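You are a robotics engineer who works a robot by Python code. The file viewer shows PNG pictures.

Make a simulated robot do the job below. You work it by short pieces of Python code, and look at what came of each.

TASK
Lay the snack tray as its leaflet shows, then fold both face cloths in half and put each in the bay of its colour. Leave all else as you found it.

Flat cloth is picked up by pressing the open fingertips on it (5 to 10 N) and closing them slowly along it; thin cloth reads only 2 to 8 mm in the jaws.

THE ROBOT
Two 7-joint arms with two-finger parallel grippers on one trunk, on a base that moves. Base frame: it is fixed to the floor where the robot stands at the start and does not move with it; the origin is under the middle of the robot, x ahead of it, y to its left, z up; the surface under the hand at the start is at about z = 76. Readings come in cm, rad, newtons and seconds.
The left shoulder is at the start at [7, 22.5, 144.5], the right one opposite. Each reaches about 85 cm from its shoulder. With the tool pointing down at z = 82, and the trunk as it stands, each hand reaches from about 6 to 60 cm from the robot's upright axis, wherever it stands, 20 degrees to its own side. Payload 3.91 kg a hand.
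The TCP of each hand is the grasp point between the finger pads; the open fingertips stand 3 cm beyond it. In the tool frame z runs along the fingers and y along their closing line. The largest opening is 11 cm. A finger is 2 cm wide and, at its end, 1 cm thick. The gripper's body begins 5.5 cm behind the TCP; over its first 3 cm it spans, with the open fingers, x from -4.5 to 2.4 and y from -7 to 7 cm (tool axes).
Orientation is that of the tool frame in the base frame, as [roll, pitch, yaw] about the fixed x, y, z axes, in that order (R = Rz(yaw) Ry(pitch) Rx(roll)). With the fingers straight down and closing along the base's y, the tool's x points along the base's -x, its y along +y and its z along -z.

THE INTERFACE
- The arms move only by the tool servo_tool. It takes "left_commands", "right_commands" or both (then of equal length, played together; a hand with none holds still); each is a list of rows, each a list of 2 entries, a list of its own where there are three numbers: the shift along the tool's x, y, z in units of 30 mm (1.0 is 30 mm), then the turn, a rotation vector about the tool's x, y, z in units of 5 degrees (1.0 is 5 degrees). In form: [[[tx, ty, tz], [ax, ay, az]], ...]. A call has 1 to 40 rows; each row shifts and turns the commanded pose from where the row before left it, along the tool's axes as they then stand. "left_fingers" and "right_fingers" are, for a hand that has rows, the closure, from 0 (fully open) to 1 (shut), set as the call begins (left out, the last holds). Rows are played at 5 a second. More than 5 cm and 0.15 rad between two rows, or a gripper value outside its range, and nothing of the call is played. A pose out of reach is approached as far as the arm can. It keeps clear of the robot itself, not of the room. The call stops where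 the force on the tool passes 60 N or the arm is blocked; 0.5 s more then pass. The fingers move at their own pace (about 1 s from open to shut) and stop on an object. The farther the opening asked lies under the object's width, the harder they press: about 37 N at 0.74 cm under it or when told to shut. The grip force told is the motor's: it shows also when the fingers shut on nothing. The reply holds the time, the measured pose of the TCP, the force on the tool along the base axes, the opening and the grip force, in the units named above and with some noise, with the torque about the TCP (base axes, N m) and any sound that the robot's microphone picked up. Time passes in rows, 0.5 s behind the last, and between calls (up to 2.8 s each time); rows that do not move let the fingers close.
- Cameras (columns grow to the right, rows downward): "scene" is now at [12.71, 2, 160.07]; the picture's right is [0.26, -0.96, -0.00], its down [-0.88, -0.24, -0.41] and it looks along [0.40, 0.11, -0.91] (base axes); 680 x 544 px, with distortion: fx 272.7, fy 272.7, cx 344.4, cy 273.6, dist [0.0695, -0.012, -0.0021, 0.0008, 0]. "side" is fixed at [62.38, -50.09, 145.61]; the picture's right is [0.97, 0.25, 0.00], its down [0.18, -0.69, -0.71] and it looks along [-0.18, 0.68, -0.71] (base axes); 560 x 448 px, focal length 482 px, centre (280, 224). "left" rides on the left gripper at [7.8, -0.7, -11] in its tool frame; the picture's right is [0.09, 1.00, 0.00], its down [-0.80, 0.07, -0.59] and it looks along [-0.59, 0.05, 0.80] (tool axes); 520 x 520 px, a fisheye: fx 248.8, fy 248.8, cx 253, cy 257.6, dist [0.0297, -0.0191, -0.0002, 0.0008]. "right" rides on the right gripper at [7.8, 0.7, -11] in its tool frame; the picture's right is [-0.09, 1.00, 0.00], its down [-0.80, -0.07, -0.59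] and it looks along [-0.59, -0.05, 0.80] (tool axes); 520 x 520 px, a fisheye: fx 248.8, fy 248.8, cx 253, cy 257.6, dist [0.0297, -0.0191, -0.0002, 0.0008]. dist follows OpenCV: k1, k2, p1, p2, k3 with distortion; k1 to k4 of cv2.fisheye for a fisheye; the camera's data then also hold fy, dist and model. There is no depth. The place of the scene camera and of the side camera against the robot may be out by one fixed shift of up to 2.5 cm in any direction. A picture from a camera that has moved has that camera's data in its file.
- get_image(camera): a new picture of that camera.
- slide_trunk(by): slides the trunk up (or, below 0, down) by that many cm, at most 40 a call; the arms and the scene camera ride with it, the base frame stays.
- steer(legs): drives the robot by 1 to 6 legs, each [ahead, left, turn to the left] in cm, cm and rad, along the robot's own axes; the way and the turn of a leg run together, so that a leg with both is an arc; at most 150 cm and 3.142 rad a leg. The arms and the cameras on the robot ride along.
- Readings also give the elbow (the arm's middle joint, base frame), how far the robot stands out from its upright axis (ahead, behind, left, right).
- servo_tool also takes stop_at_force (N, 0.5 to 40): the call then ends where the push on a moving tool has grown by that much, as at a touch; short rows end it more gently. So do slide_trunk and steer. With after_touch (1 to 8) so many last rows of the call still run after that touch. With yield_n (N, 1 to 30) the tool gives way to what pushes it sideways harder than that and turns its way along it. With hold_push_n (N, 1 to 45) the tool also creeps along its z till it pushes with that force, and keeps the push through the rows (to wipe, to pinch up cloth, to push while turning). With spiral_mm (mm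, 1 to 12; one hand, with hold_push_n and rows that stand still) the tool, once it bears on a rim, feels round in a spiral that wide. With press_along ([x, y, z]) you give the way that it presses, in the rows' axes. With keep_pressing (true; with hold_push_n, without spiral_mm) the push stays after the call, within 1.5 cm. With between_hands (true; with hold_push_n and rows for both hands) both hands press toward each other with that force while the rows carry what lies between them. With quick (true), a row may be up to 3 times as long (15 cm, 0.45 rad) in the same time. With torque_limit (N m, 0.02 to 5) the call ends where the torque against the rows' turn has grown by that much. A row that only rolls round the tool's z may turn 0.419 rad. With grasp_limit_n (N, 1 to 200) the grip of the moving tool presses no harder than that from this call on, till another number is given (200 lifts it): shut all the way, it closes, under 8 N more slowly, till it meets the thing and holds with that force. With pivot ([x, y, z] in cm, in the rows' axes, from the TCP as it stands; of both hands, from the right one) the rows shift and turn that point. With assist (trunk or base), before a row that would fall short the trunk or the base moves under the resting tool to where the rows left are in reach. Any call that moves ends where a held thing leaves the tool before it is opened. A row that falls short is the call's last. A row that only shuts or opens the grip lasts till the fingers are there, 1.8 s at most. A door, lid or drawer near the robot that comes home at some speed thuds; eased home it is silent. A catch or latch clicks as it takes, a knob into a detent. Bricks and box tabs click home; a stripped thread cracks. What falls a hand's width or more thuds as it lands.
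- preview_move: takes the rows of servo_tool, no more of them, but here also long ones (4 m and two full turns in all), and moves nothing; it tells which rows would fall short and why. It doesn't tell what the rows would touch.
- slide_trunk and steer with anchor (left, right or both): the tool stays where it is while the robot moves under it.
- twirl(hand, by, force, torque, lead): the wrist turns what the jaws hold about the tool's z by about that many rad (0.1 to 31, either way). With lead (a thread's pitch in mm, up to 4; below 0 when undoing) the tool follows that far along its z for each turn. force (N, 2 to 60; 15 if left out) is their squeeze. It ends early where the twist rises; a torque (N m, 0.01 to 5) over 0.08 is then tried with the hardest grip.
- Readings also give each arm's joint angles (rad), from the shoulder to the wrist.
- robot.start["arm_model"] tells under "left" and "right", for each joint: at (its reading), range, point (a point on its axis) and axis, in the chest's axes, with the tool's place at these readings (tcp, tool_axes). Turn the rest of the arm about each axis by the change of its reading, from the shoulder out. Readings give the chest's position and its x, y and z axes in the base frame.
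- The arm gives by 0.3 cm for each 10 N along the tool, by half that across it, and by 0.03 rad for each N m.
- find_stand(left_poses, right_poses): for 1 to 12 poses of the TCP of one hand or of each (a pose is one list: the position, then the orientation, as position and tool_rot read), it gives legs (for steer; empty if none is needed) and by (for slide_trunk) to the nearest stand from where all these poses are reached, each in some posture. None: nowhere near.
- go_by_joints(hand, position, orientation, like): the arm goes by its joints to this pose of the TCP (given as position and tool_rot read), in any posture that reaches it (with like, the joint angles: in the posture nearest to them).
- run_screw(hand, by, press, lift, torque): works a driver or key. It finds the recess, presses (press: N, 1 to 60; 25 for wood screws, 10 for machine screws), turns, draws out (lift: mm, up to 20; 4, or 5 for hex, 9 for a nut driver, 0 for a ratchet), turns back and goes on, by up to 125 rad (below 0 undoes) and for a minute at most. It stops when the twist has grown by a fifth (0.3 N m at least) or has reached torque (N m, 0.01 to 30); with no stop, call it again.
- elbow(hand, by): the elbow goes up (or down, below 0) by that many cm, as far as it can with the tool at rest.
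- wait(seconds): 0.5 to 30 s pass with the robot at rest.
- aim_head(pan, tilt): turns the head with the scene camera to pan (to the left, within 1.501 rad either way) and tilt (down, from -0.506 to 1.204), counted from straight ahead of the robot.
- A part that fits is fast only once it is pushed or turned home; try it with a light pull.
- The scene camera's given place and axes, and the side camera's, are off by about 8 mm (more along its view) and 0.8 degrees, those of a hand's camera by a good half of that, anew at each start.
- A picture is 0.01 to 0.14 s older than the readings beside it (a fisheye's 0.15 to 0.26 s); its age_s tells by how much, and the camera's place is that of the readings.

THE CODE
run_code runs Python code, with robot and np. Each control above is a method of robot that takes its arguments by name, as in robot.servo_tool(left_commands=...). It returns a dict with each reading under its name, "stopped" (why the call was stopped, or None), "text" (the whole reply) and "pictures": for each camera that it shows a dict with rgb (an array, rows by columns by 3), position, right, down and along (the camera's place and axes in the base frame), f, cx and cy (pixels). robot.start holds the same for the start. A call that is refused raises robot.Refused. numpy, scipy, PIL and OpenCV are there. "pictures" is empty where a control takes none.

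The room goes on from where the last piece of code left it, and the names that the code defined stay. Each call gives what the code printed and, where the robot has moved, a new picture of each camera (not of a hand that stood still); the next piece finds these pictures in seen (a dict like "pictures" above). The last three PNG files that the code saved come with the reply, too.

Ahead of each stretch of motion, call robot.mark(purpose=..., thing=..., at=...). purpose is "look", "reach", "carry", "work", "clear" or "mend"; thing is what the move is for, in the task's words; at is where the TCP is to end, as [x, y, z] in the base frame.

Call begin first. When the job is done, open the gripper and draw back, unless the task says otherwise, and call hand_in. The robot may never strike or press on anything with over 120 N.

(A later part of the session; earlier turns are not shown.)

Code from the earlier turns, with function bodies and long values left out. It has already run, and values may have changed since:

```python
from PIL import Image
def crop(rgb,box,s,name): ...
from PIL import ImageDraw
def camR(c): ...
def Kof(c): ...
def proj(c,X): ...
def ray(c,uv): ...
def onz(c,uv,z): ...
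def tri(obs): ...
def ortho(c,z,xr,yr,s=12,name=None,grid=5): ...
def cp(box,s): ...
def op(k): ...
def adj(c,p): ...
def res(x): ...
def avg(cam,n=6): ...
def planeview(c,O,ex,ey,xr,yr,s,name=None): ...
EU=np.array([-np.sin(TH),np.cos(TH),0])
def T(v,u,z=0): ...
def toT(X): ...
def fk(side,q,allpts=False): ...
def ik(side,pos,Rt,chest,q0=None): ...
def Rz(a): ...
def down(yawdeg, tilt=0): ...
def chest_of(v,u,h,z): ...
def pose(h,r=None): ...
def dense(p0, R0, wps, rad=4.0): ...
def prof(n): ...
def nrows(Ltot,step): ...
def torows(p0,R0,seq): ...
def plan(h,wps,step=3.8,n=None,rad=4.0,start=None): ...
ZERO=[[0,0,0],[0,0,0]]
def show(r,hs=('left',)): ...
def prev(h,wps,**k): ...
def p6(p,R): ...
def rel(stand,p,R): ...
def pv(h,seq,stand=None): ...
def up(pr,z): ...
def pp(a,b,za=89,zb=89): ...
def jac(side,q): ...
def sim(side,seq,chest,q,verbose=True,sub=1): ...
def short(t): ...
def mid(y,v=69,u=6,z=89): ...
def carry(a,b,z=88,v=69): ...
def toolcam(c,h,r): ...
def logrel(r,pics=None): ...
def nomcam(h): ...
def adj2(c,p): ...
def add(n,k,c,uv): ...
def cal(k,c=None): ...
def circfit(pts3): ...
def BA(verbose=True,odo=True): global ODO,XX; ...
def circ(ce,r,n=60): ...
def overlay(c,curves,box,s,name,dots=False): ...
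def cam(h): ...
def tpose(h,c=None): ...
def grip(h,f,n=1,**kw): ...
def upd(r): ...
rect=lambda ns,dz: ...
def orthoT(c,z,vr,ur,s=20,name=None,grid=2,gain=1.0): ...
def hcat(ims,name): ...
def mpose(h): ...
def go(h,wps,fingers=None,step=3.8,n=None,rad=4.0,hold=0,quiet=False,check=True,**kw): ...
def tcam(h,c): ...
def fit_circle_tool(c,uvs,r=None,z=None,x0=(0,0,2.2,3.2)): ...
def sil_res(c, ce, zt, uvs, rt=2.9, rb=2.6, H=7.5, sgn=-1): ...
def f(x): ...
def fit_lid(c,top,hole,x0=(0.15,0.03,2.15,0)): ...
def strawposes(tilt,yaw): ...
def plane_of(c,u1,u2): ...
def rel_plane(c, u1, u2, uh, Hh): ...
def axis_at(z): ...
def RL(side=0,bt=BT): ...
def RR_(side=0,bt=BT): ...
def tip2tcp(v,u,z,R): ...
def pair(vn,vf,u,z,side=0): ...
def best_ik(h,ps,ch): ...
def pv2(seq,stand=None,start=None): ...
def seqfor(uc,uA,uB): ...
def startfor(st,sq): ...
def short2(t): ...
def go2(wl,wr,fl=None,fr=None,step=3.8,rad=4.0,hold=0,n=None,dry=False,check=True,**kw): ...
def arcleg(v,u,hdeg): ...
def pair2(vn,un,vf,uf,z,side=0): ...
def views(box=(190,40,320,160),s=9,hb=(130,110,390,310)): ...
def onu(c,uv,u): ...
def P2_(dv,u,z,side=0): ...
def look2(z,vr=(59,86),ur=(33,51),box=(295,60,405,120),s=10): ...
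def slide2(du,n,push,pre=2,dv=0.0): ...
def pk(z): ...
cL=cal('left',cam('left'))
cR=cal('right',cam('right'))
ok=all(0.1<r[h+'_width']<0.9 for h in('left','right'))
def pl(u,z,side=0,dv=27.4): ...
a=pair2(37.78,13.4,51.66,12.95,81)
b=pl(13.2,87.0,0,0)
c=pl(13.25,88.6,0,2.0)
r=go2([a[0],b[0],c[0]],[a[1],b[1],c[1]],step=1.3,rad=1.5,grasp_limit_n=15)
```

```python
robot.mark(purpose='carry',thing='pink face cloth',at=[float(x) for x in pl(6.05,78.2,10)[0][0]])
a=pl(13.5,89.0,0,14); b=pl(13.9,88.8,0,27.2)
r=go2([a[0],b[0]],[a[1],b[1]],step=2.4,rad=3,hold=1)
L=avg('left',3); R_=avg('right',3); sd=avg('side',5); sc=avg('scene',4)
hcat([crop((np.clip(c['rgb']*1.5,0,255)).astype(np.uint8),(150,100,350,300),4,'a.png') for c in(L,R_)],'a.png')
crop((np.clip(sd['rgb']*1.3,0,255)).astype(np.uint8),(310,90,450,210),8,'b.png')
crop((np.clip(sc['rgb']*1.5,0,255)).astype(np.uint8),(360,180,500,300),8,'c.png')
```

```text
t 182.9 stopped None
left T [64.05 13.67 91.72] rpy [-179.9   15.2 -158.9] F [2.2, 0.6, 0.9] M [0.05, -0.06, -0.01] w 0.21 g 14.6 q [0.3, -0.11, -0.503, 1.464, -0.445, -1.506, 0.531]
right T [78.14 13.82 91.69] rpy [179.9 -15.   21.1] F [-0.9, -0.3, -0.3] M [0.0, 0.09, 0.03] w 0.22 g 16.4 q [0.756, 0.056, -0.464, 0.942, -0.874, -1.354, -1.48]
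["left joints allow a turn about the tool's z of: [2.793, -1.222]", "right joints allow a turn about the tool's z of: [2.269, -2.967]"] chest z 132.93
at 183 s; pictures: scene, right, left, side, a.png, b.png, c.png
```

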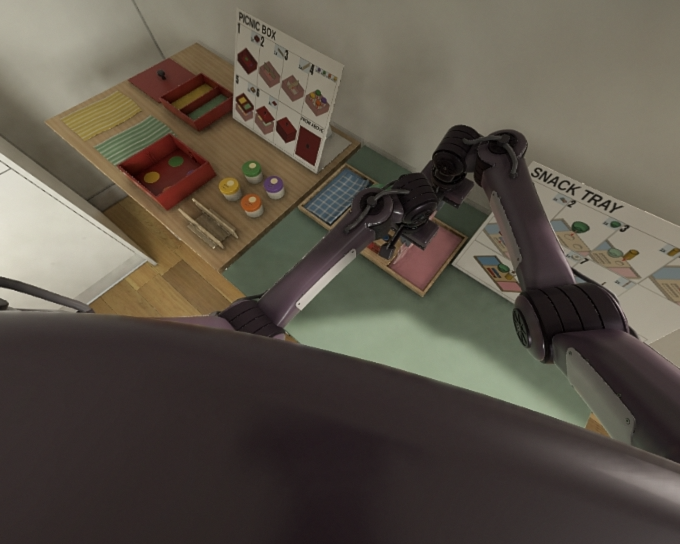

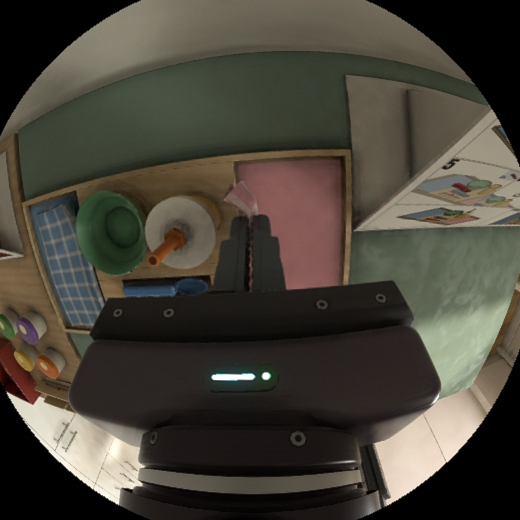

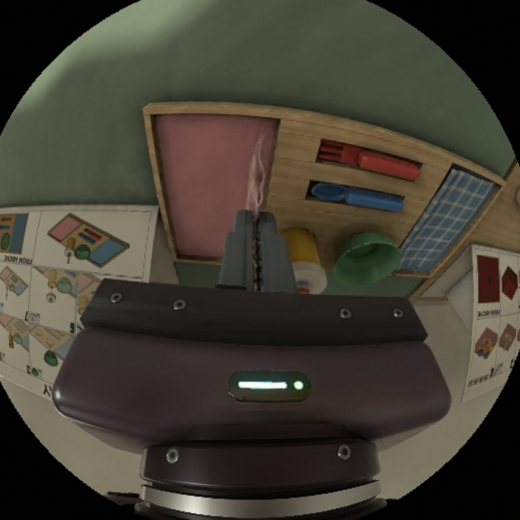

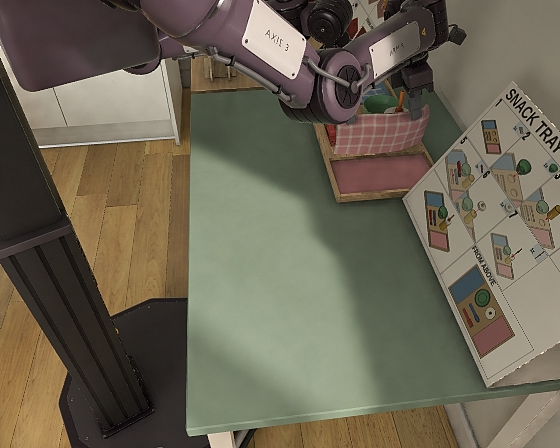

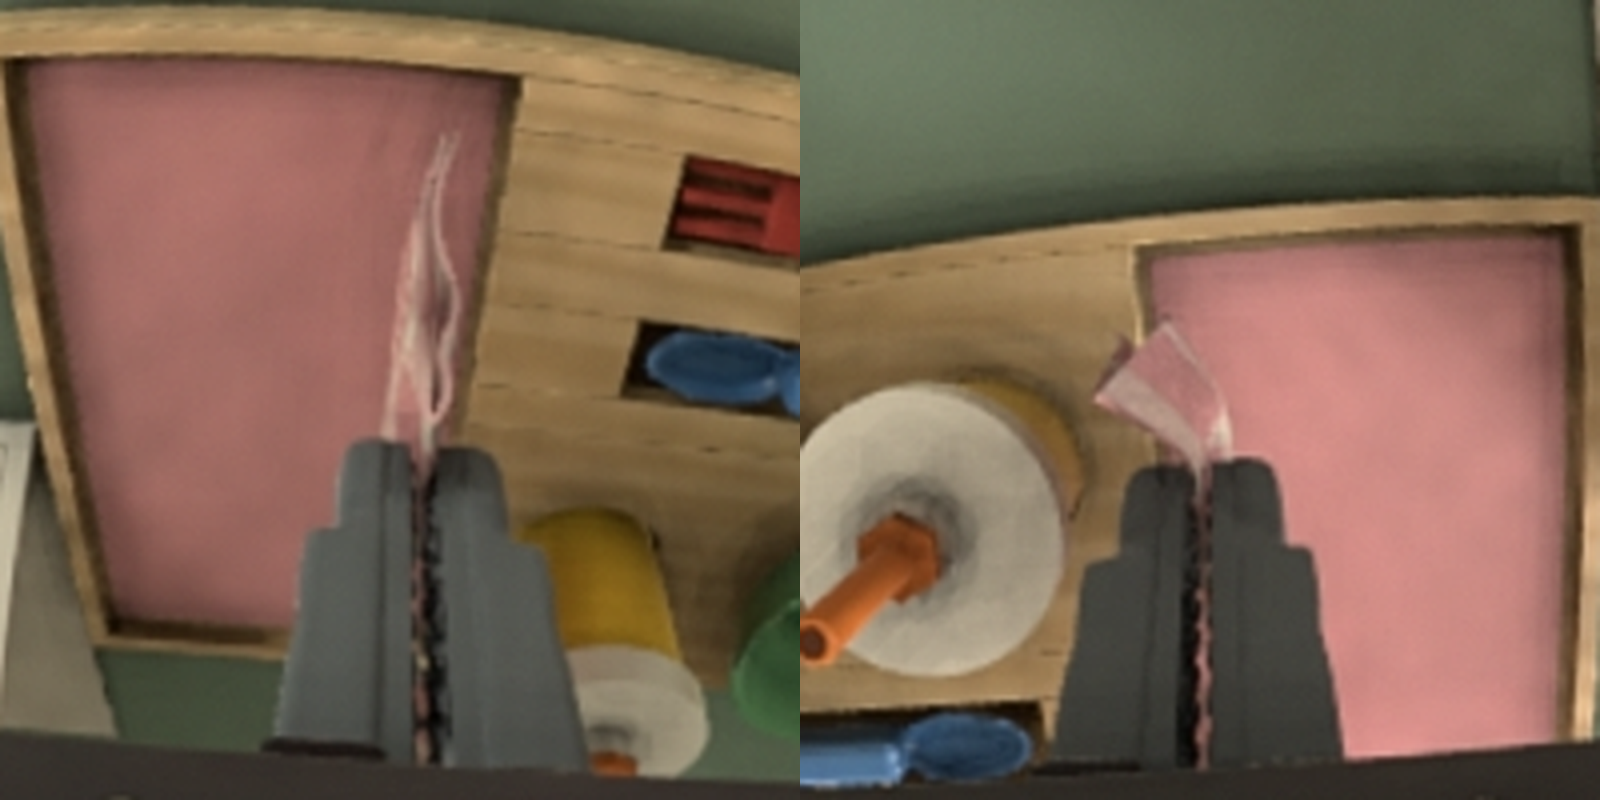

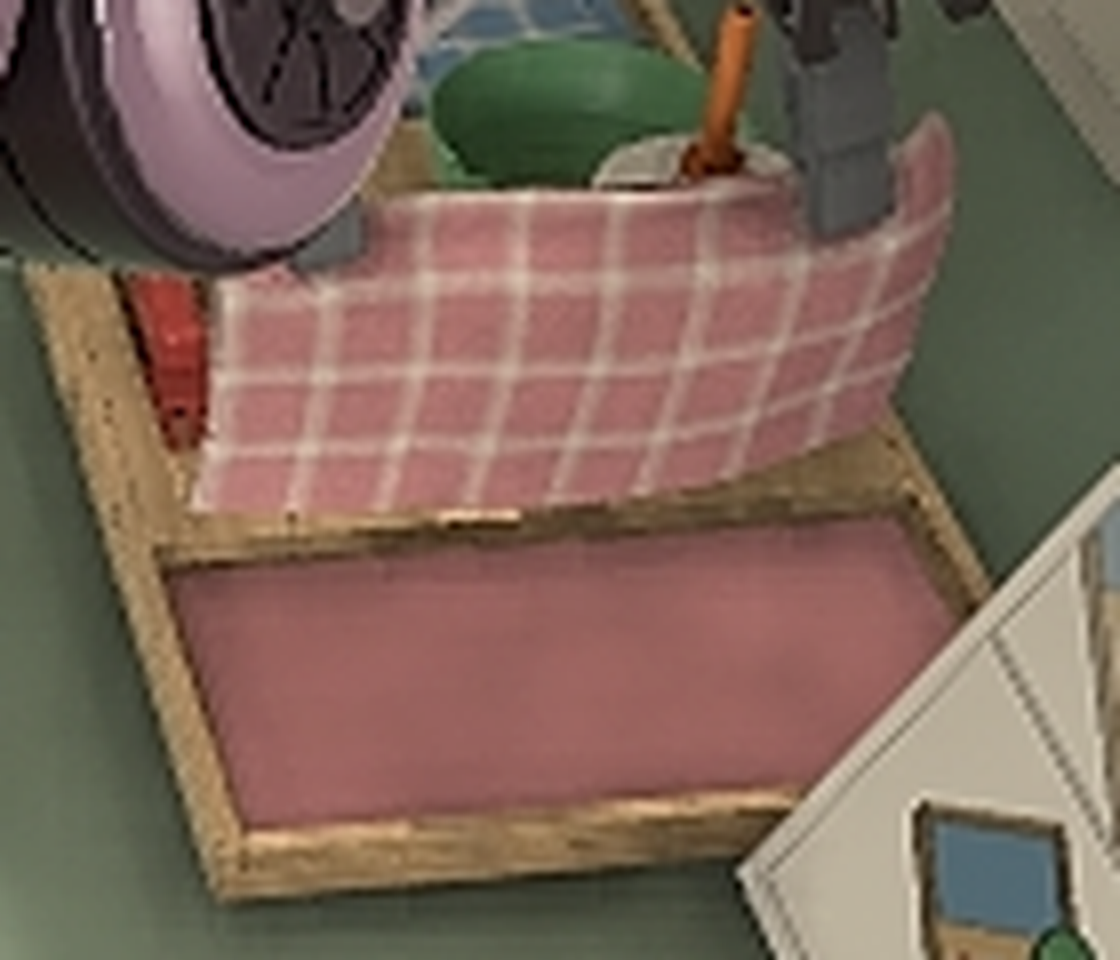

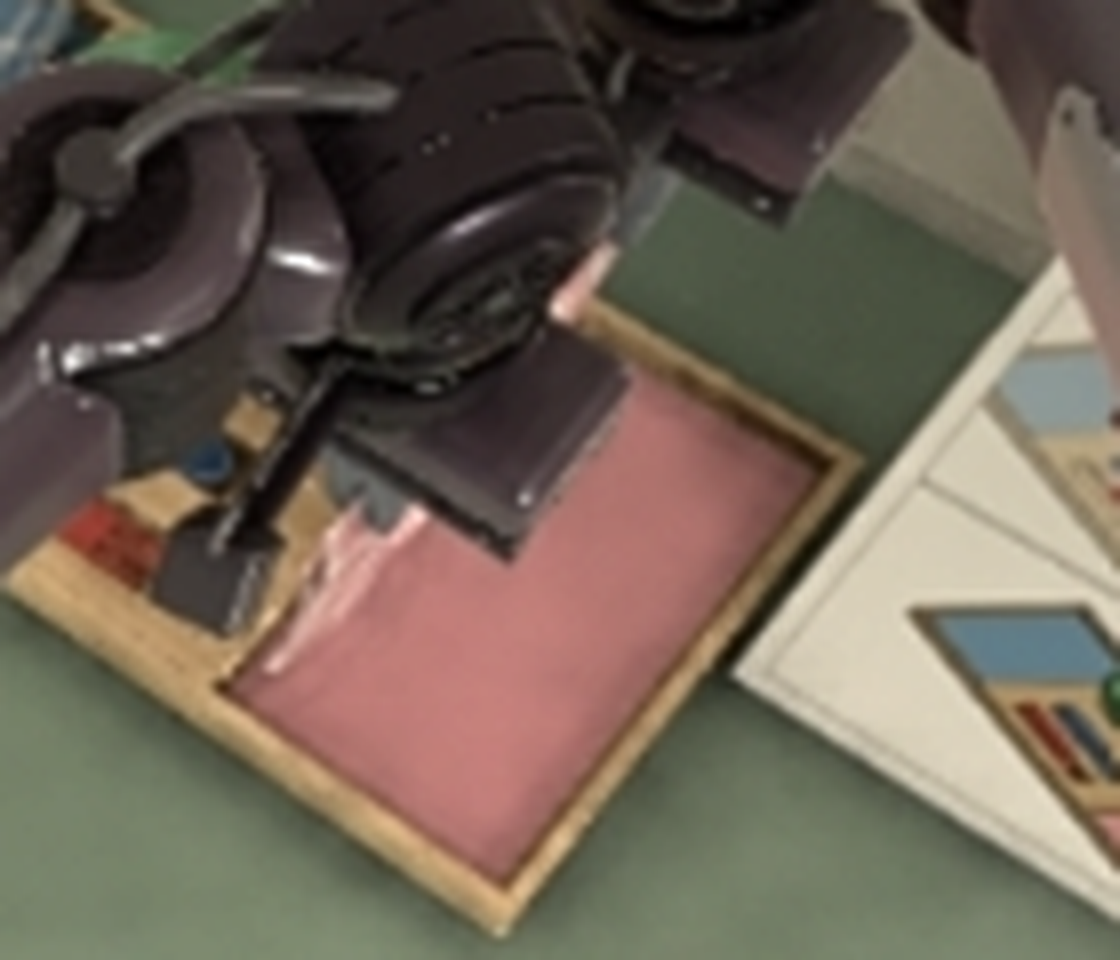

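```python
cL=cal('left',L); cR=cal('right',R_); cs=cal('side',sd); cc=cal('scene',sc)
def px(x,y,x0,y0,s): return (x0+x/s-0.5,y0+y/s-0.5)
pL=lambda x,y:px(x,y,150,100,4); pR=lambda x,y:px(x-800,y,150,100,4); pS=lambda x,y:px(x,y,310,90,8); pC=lambda x,y:px(x,y,360,180,8)
for nm,o in dict(nearlow=[(cL,pL(445,132)),(cs,pS(192,510)),(cc,pC(270,672))],farlow=[(cR,pR(1170,322)),(cs,pS(884,420))],fartop=[(cR,pR(1098,400)),(cs,pS(935,112))],
   leafcorner=[(cs,pS(738,872)),(cc,pC(733,675))]).items():
    X,e=tri(o); print(nm,toT(X).round(2),e)
print('farlow2',toT(onz(cR,pR(1122,338),80)))
for nm,c,p in [('NL',cL,pL(522,77)),('NR',cL,pL(5,60)),('FL',cR,pR(1138,245)),('FR',cR,pR(1582,225))]: print(nm,toT(onz(c,p,77.9)).round(2))
for nm,c,p in [('NL',cs,pS(155,548)),('FL',cs,pS(912,492)),('NR',cs,pS(245,832))]: print('side',nm,toT(onz(c,p,77.9)).round(2))
# leaflet left edge in right camera
crop((np.clip(R_['rgb']*1.3,0,255)).astype(np.uint8),(320,60,520,260),5,'a.png')
```

```text
nearlow [62.48 14.04 79.94] [array([ 3. , -0.6]), array([ 0.6, -0.5]), array([0.7, 0.9])]
farlow [81.85 14.68 80.77] [array([ 0.4, -0.9]), array([-0.4, -0.1])]
fartop [81.34 15.14 90.22] [array([ 0.7, -1.4]), array([-0.4, -0.2])]
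leafcorner [74.94  2.09 75.98] [array([ 0.6, -0.4]), array([-0.3,  0.4])]
farlow2 [81.43 16.   80.  ]
NL [61.82 15.48 77.9 ]
NR [61.87  3.47 77.9 ]
FL [83.73 15.59 77.9 ]
FR [83.75  3.65 77.9 ]
side NL [61.65 14.94 77.9 ]
side FL [83.5  15.01 77.9 ]
side NR [61.65  2.93 77.9 ]
at 183 s; pictures: a.png
```

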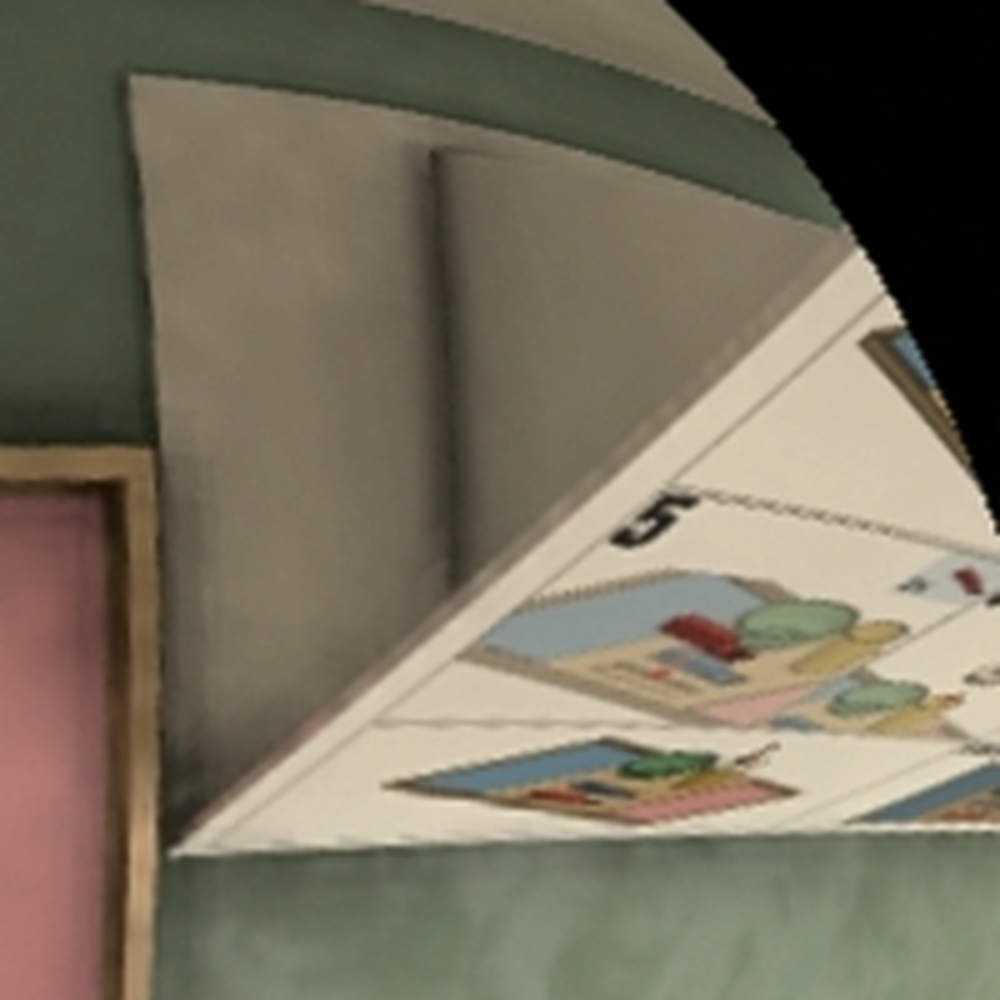

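```python
for x,y in[(175,852),(400,668),(600,487),(850,250)]:
    X=onu(cR,px(x,y,320,60,5),2.0); print(toT(X).round(1))
D=27.55
W=[pl(14.45,86.8,0,D),pl(13.6,85.3,1,D),pl(10.8,82.2,5,D-0.05),pl(7.9,79.5,8.5,D-0.1)]
r=go2([w[0] for w in W],[w[1] for w in W],step=1.0,rad=2.0,stop_at_force=6)
def lookp(z=77.0):
    cL=cal('left',avg('left',2)); cR=cal('right',avg('right',2))
    hcat([orthoT(c,z,(59,86),(0,19),30,None,grid=2,gain=1.4) for c in(cL,cR)],'a.png')
    crop((np.clip(avg('side',4)['rgb']*1.3,0,255)).astype(np.uint8),(320,110,460,215),8,'b.png')
lookp()
```

```text
[ 70.7 -25.   76.7]
[ 76.1 -27.1  86.7]
[ 78.9 -28.1  91.6]
[ 81.3 -29.1  96. ]
t 189.3 stopped None
left T [64.18  7.66 82.36] rpy [ 171.3   14.6 -161.5] F [0.8, 0.9, 0.4] M [0.0, -0.04, 0.01] w 0.21 g 14.3 q [0.459, -0.094, -0.951, 1.114, -0.237, -1.293, 0.719]
right T [78.23  7.51 82.57] rpy [-171.3  -14.9   19. ] F [-0.5, -0.6, -1.0] M [-0.05, 0.02, -0.01] w 0.22 g 15.8 q [0.59, 0.265, -0.574, 1.007, -0.737, -0.974, -1.524]
["left joints allow a turn about the tool's z of: [2.793, -0.524]", "right joints allow a turn about the tool's z of: [1.92, -2.967]"] chest z 132.93
at 189 s; pictures: scene, right, left, side, a.png, b.png
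```

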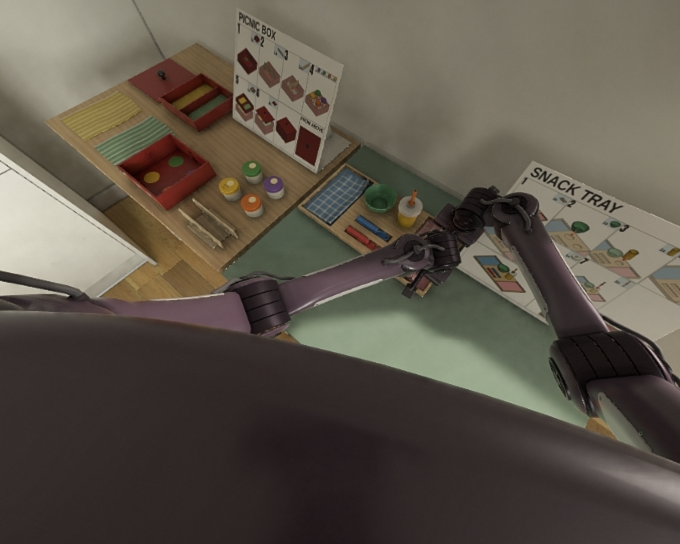

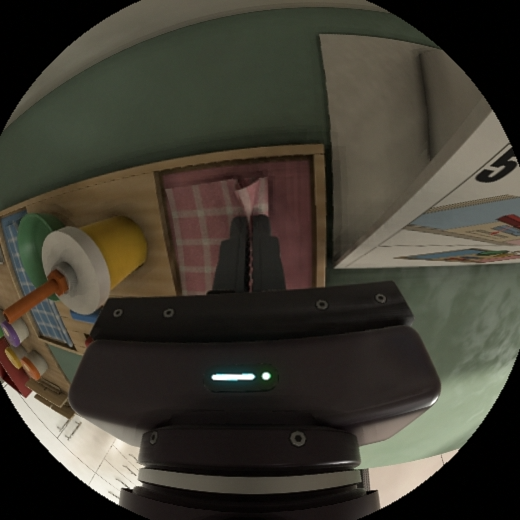

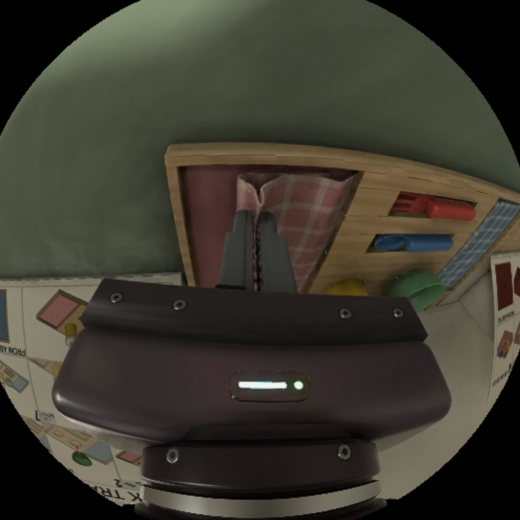

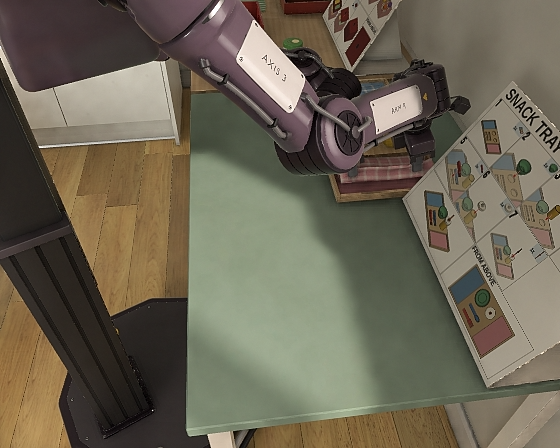

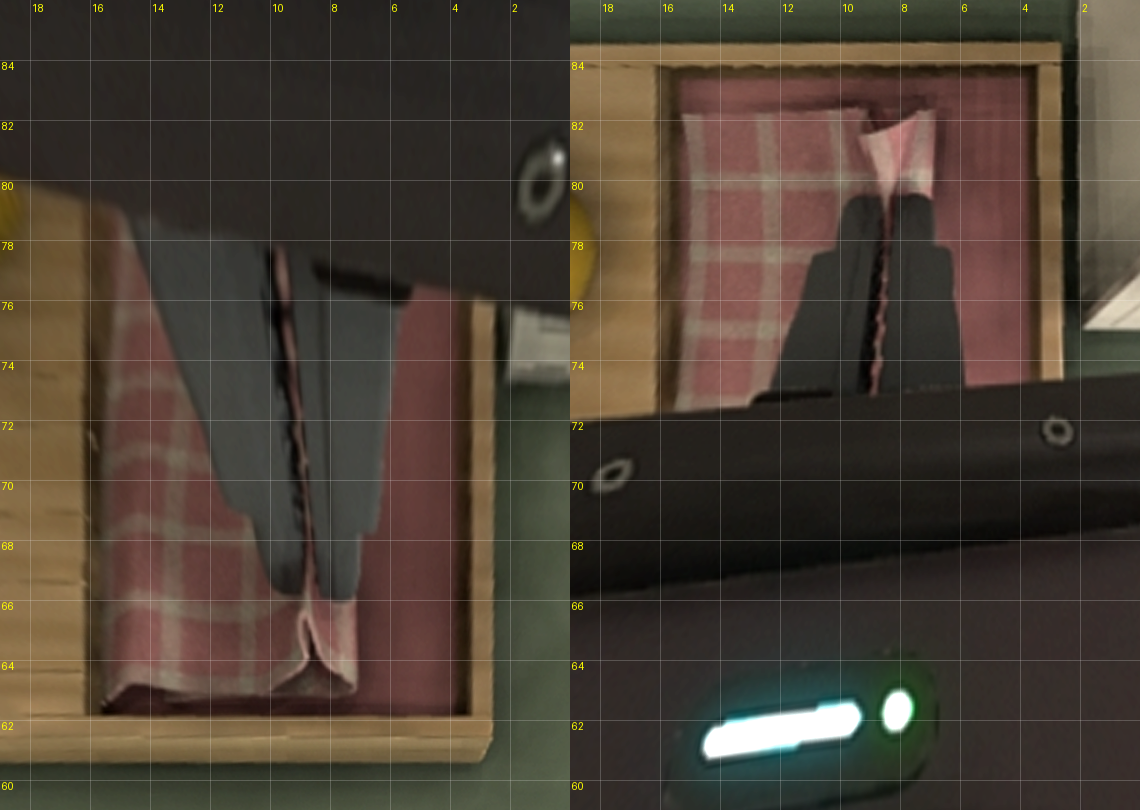

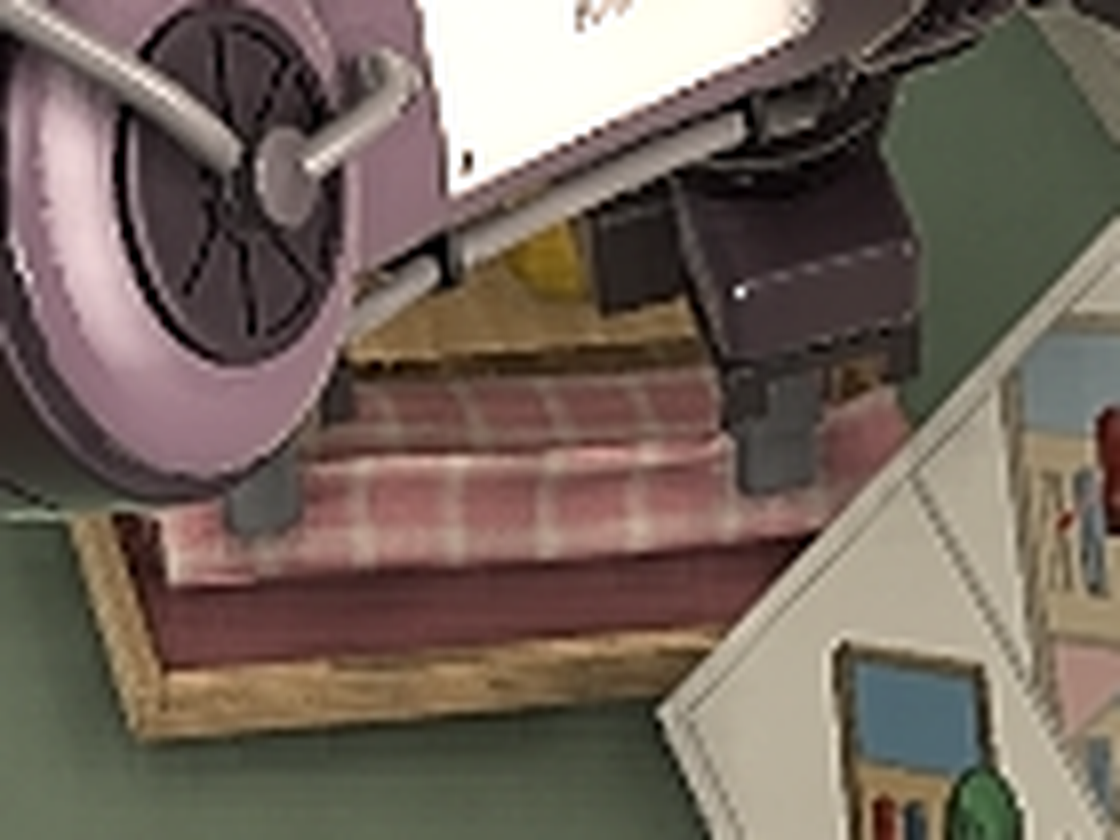

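```python
def onU(c,uv,u):
    v=ray(c,uv); o=np.array(c['position']); return o+v*(u-o@EU)/(v@EU)
R2=avg('right',3); cR2=cal('right',R2)
crop((np.clip(R2['rgb']*1.3,0,255)).astype(np.uint8),(320,80,520,380),4,'a.png')
for x,y in[(175,852),(400,668),(600,487),(850,250)]:
    print('old',toT(onU(cR,px(x,y,320,60,5),2.0)).round(1))
cs=cal('side',avg('side',4))
for x,y in[(660,715),(900,455),(1115,212)]:
    print('side',toT(onU(cs,px(x,y,320,110,8),2.0)).round(1))
# hand body corners now and at the end
def corners(p,R,hy=5.5):
    return [toT(p+R@np.array([2.4,s*hy,-zz])).round(1) for s in(1,-1) for zz in(5.5,8.5)]
print('now',corners(*mpose('right')))
print('end',corners(*pl(6.05,78.25,10,D-0.1)[1]))
im=Image.fromarray(cs['rgb']).crop((380,90,480,200)).resize((900,990),Image.LANCZOS); d=ImageDraw.Draw(im)
p,R=mpose('right')
for s in(1,-1):
  for xx in (2.4,-4.5):
    for zz in(5.5,8.5):
        q=(proj(cs,p+R@np.array([xx,s*5.5,-zz]))+0.5-[380,90])*9; d.ellipse([q[0]-4,q[1]-4,q[0]+4,q[1]+4],fill=(0,255,0) if s>0 else (255,0,0))
im.save('b.png')
```

```text
old [75.   2.  76.7]
old [80.7  2.  86.7]
old [83.7  2.  91.6]
old [86.3  2.  96. ]
side [74.9  2.  75.9]
side [79.4  2.  84. ]
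side [83.1  2.  91. ]
now [array([79.2,  1.1, 87.6]), array([78.4,  0.7, 90.5]), array([79.1, 12. , 89.2]), array([78.4, 11.6, 92.1])]
end [array([79.2, -0.9, 86. ]), array([78.5, -1.4, 88.8]), array([79.2,  9.9, 87.9]), array([78.5,  9.4, 90.8])]
at 189 s; pictures: a.png, b.png
```

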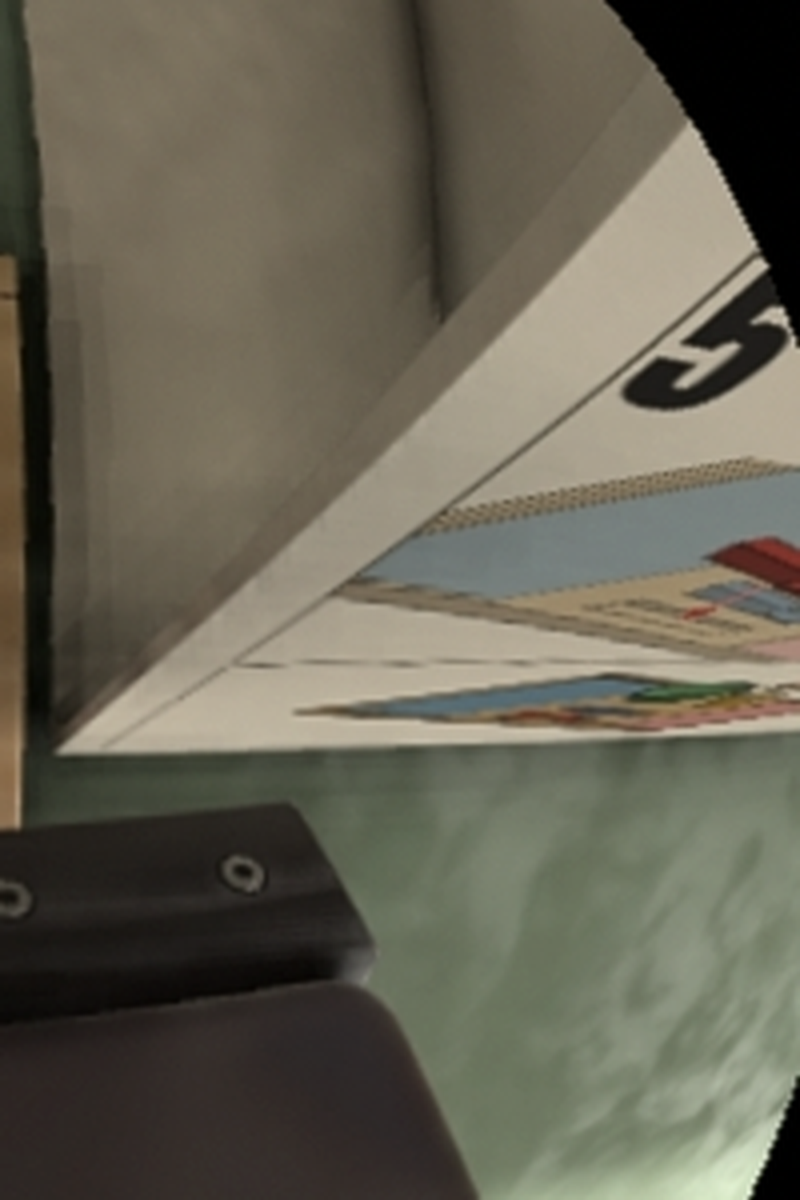

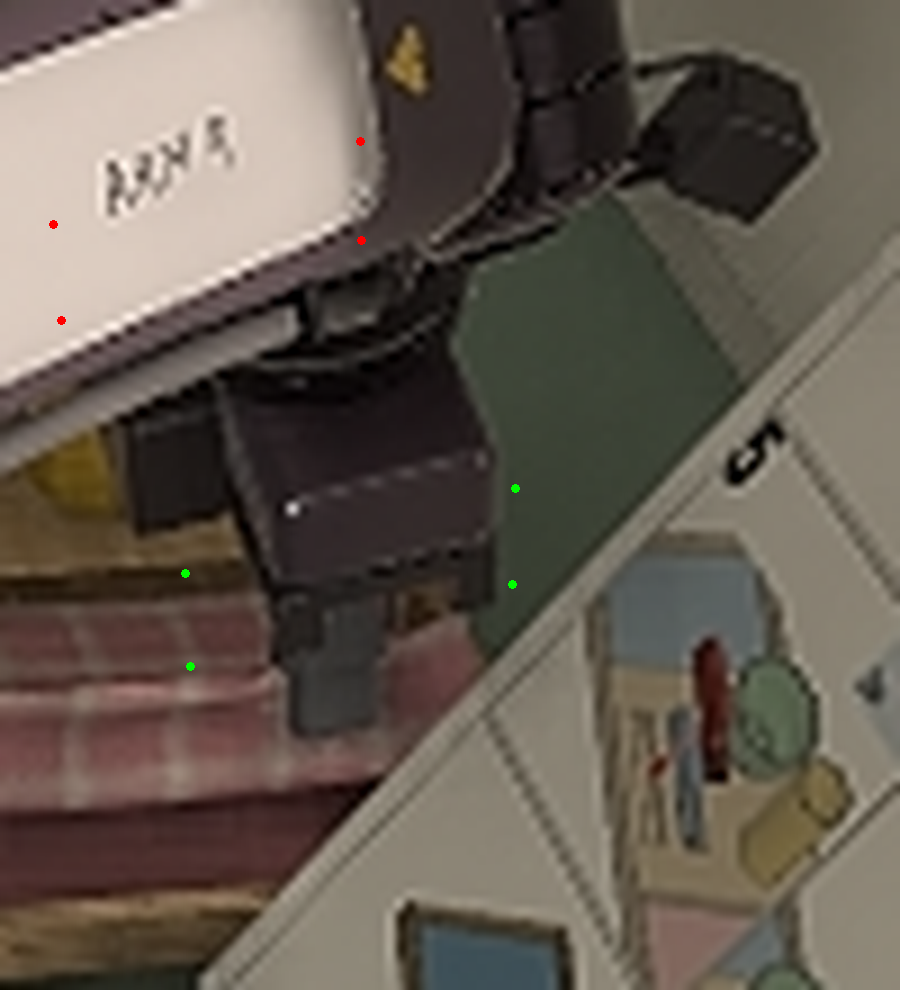

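```python
W=[pl(6.9,78.7,9,D-0.1),pl(6.0,78.2,9,D-0.1)]
r=go2([w[0] for w in W],[w[1] for w in W],step=0.6,rad=1.0,stop_at_force=4)
lookp()
```

```text
t 191.2 stopped None
left T [64.48  5.58 81.18] rpy [ 170.5   15.4 -161.7] F [2.2, 0.5, 0.3] M [0.03, -0.06, 0.01] w 0.21 g 14.3 q [0.48, -0.136, -1.025, 1.033, -0.185, -1.25, 0.74]
right T [78.32  5.58 80.88] rpy [-170.5  -14.9   18.2] F [-0.8, 0.6, -0.6] M [-0.05, 0.02, -0.02] w 0.22 g 16.0 q [0.565, 0.298, -0.579, 1.0, -0.716, -0.918, -1.536]
["left joints allow a turn about the tool's z of: [2.793, 0.0]", "right joints allow a turn about the tool's z of: [1.745, -2.967]"] chest z 132.93
at 191 s; pictures: scene, right, left, side, a.png, b.png
```

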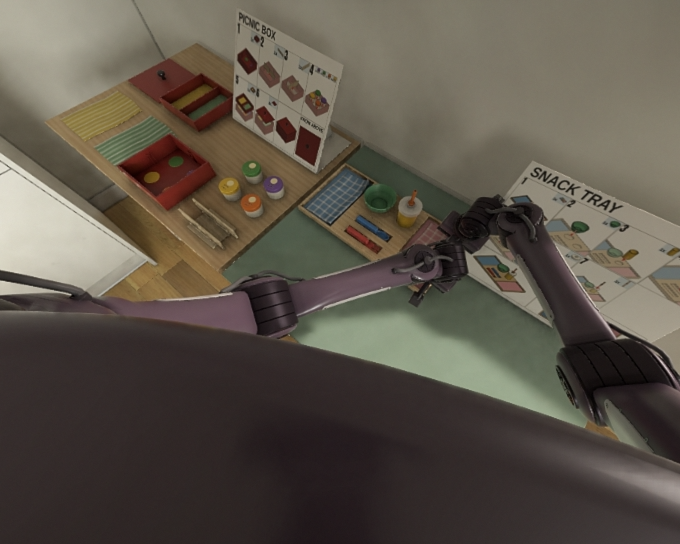

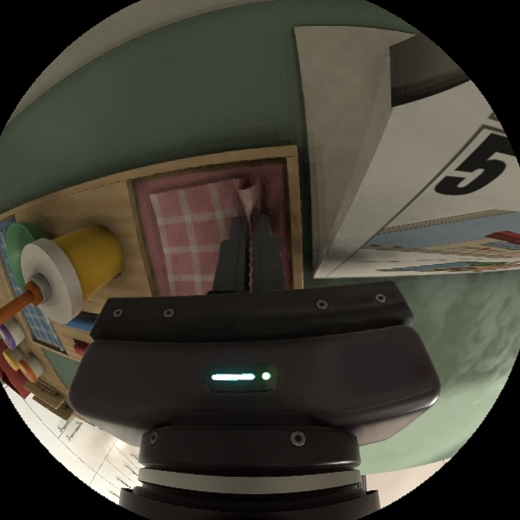

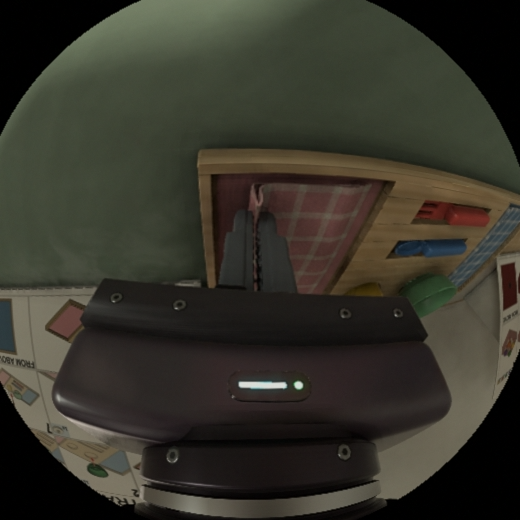

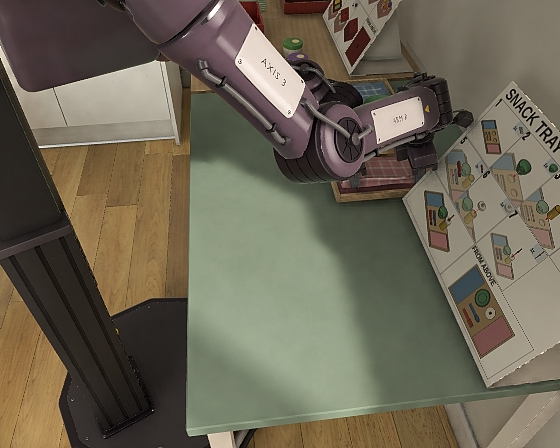

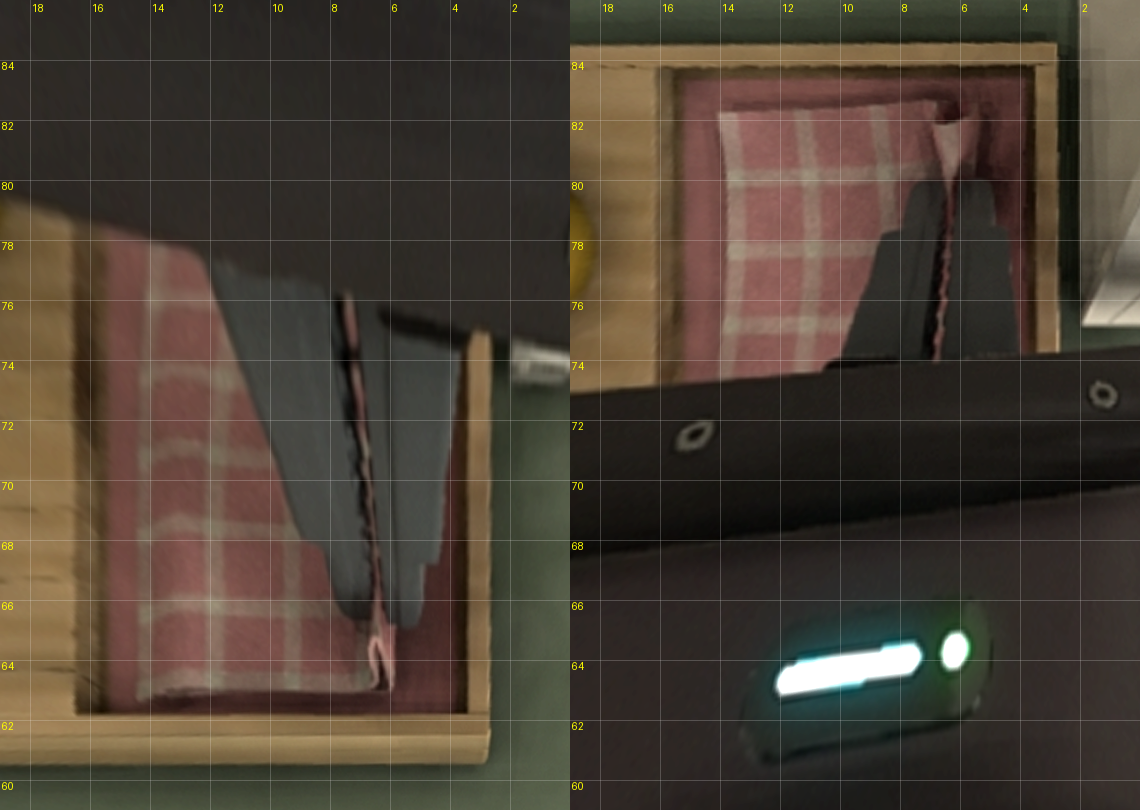

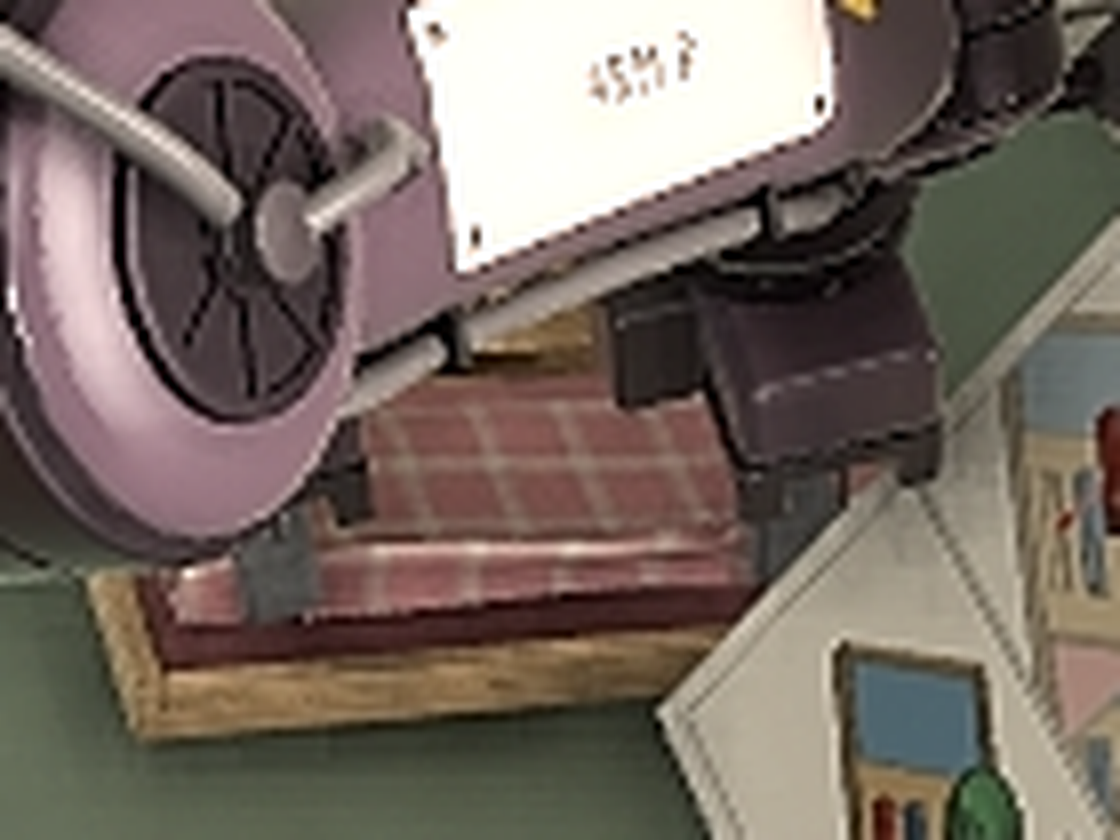

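```python
robot.mark(purpose='clear',thing='pink face cloth',at=[float(x) for x in pl(6.3,80.2,4,D-0.3)[0][0]])
r=upd(robot.servo_tool(left_commands=[ZERO]*2,right_commands=[ZERO]*2,left_fingers=0.81,right_fingers=0.81)); show(r,('left','right'))
lookp()
hcat([crop((np.clip(avg(h,3)['rgb']*1.9,0,255)).astype(np.uint8),(190,150,320,280),6,'c.png') for h in('left','right')],'c.png')
```

```text
t 192.1 stopped None
left T [64.47  5.54 81.18] rpy [ 170.6   15.2 -161.7] F [-0.2, -0.2, -0.1] M [-0.01, -0.02, 0.02] w 2.13 g 0.1 q [0.48, -0.138, -1.025, 1.031, -0.187, -1.251, 0.74]
right T [78.32  5.58 80.87] rpy [-170.6  -14.7   18.2] F [-0.5, 0.0, -0.2] M [0.01, 0.02, -0.01] w 2.14 g 0.0 q [0.565, 0.298, -0.578, 0.998, -0.717, -0.916, -1.536]
["left joints allow a turn about the tool's z of: [2.793, 0.0]", "right joints allow a turn about the tool's z of: [1.745, -2.967]"] chest z 132.93
at 192 s; pictures: scene, right, left, side, a.png, b.png, c.png
```

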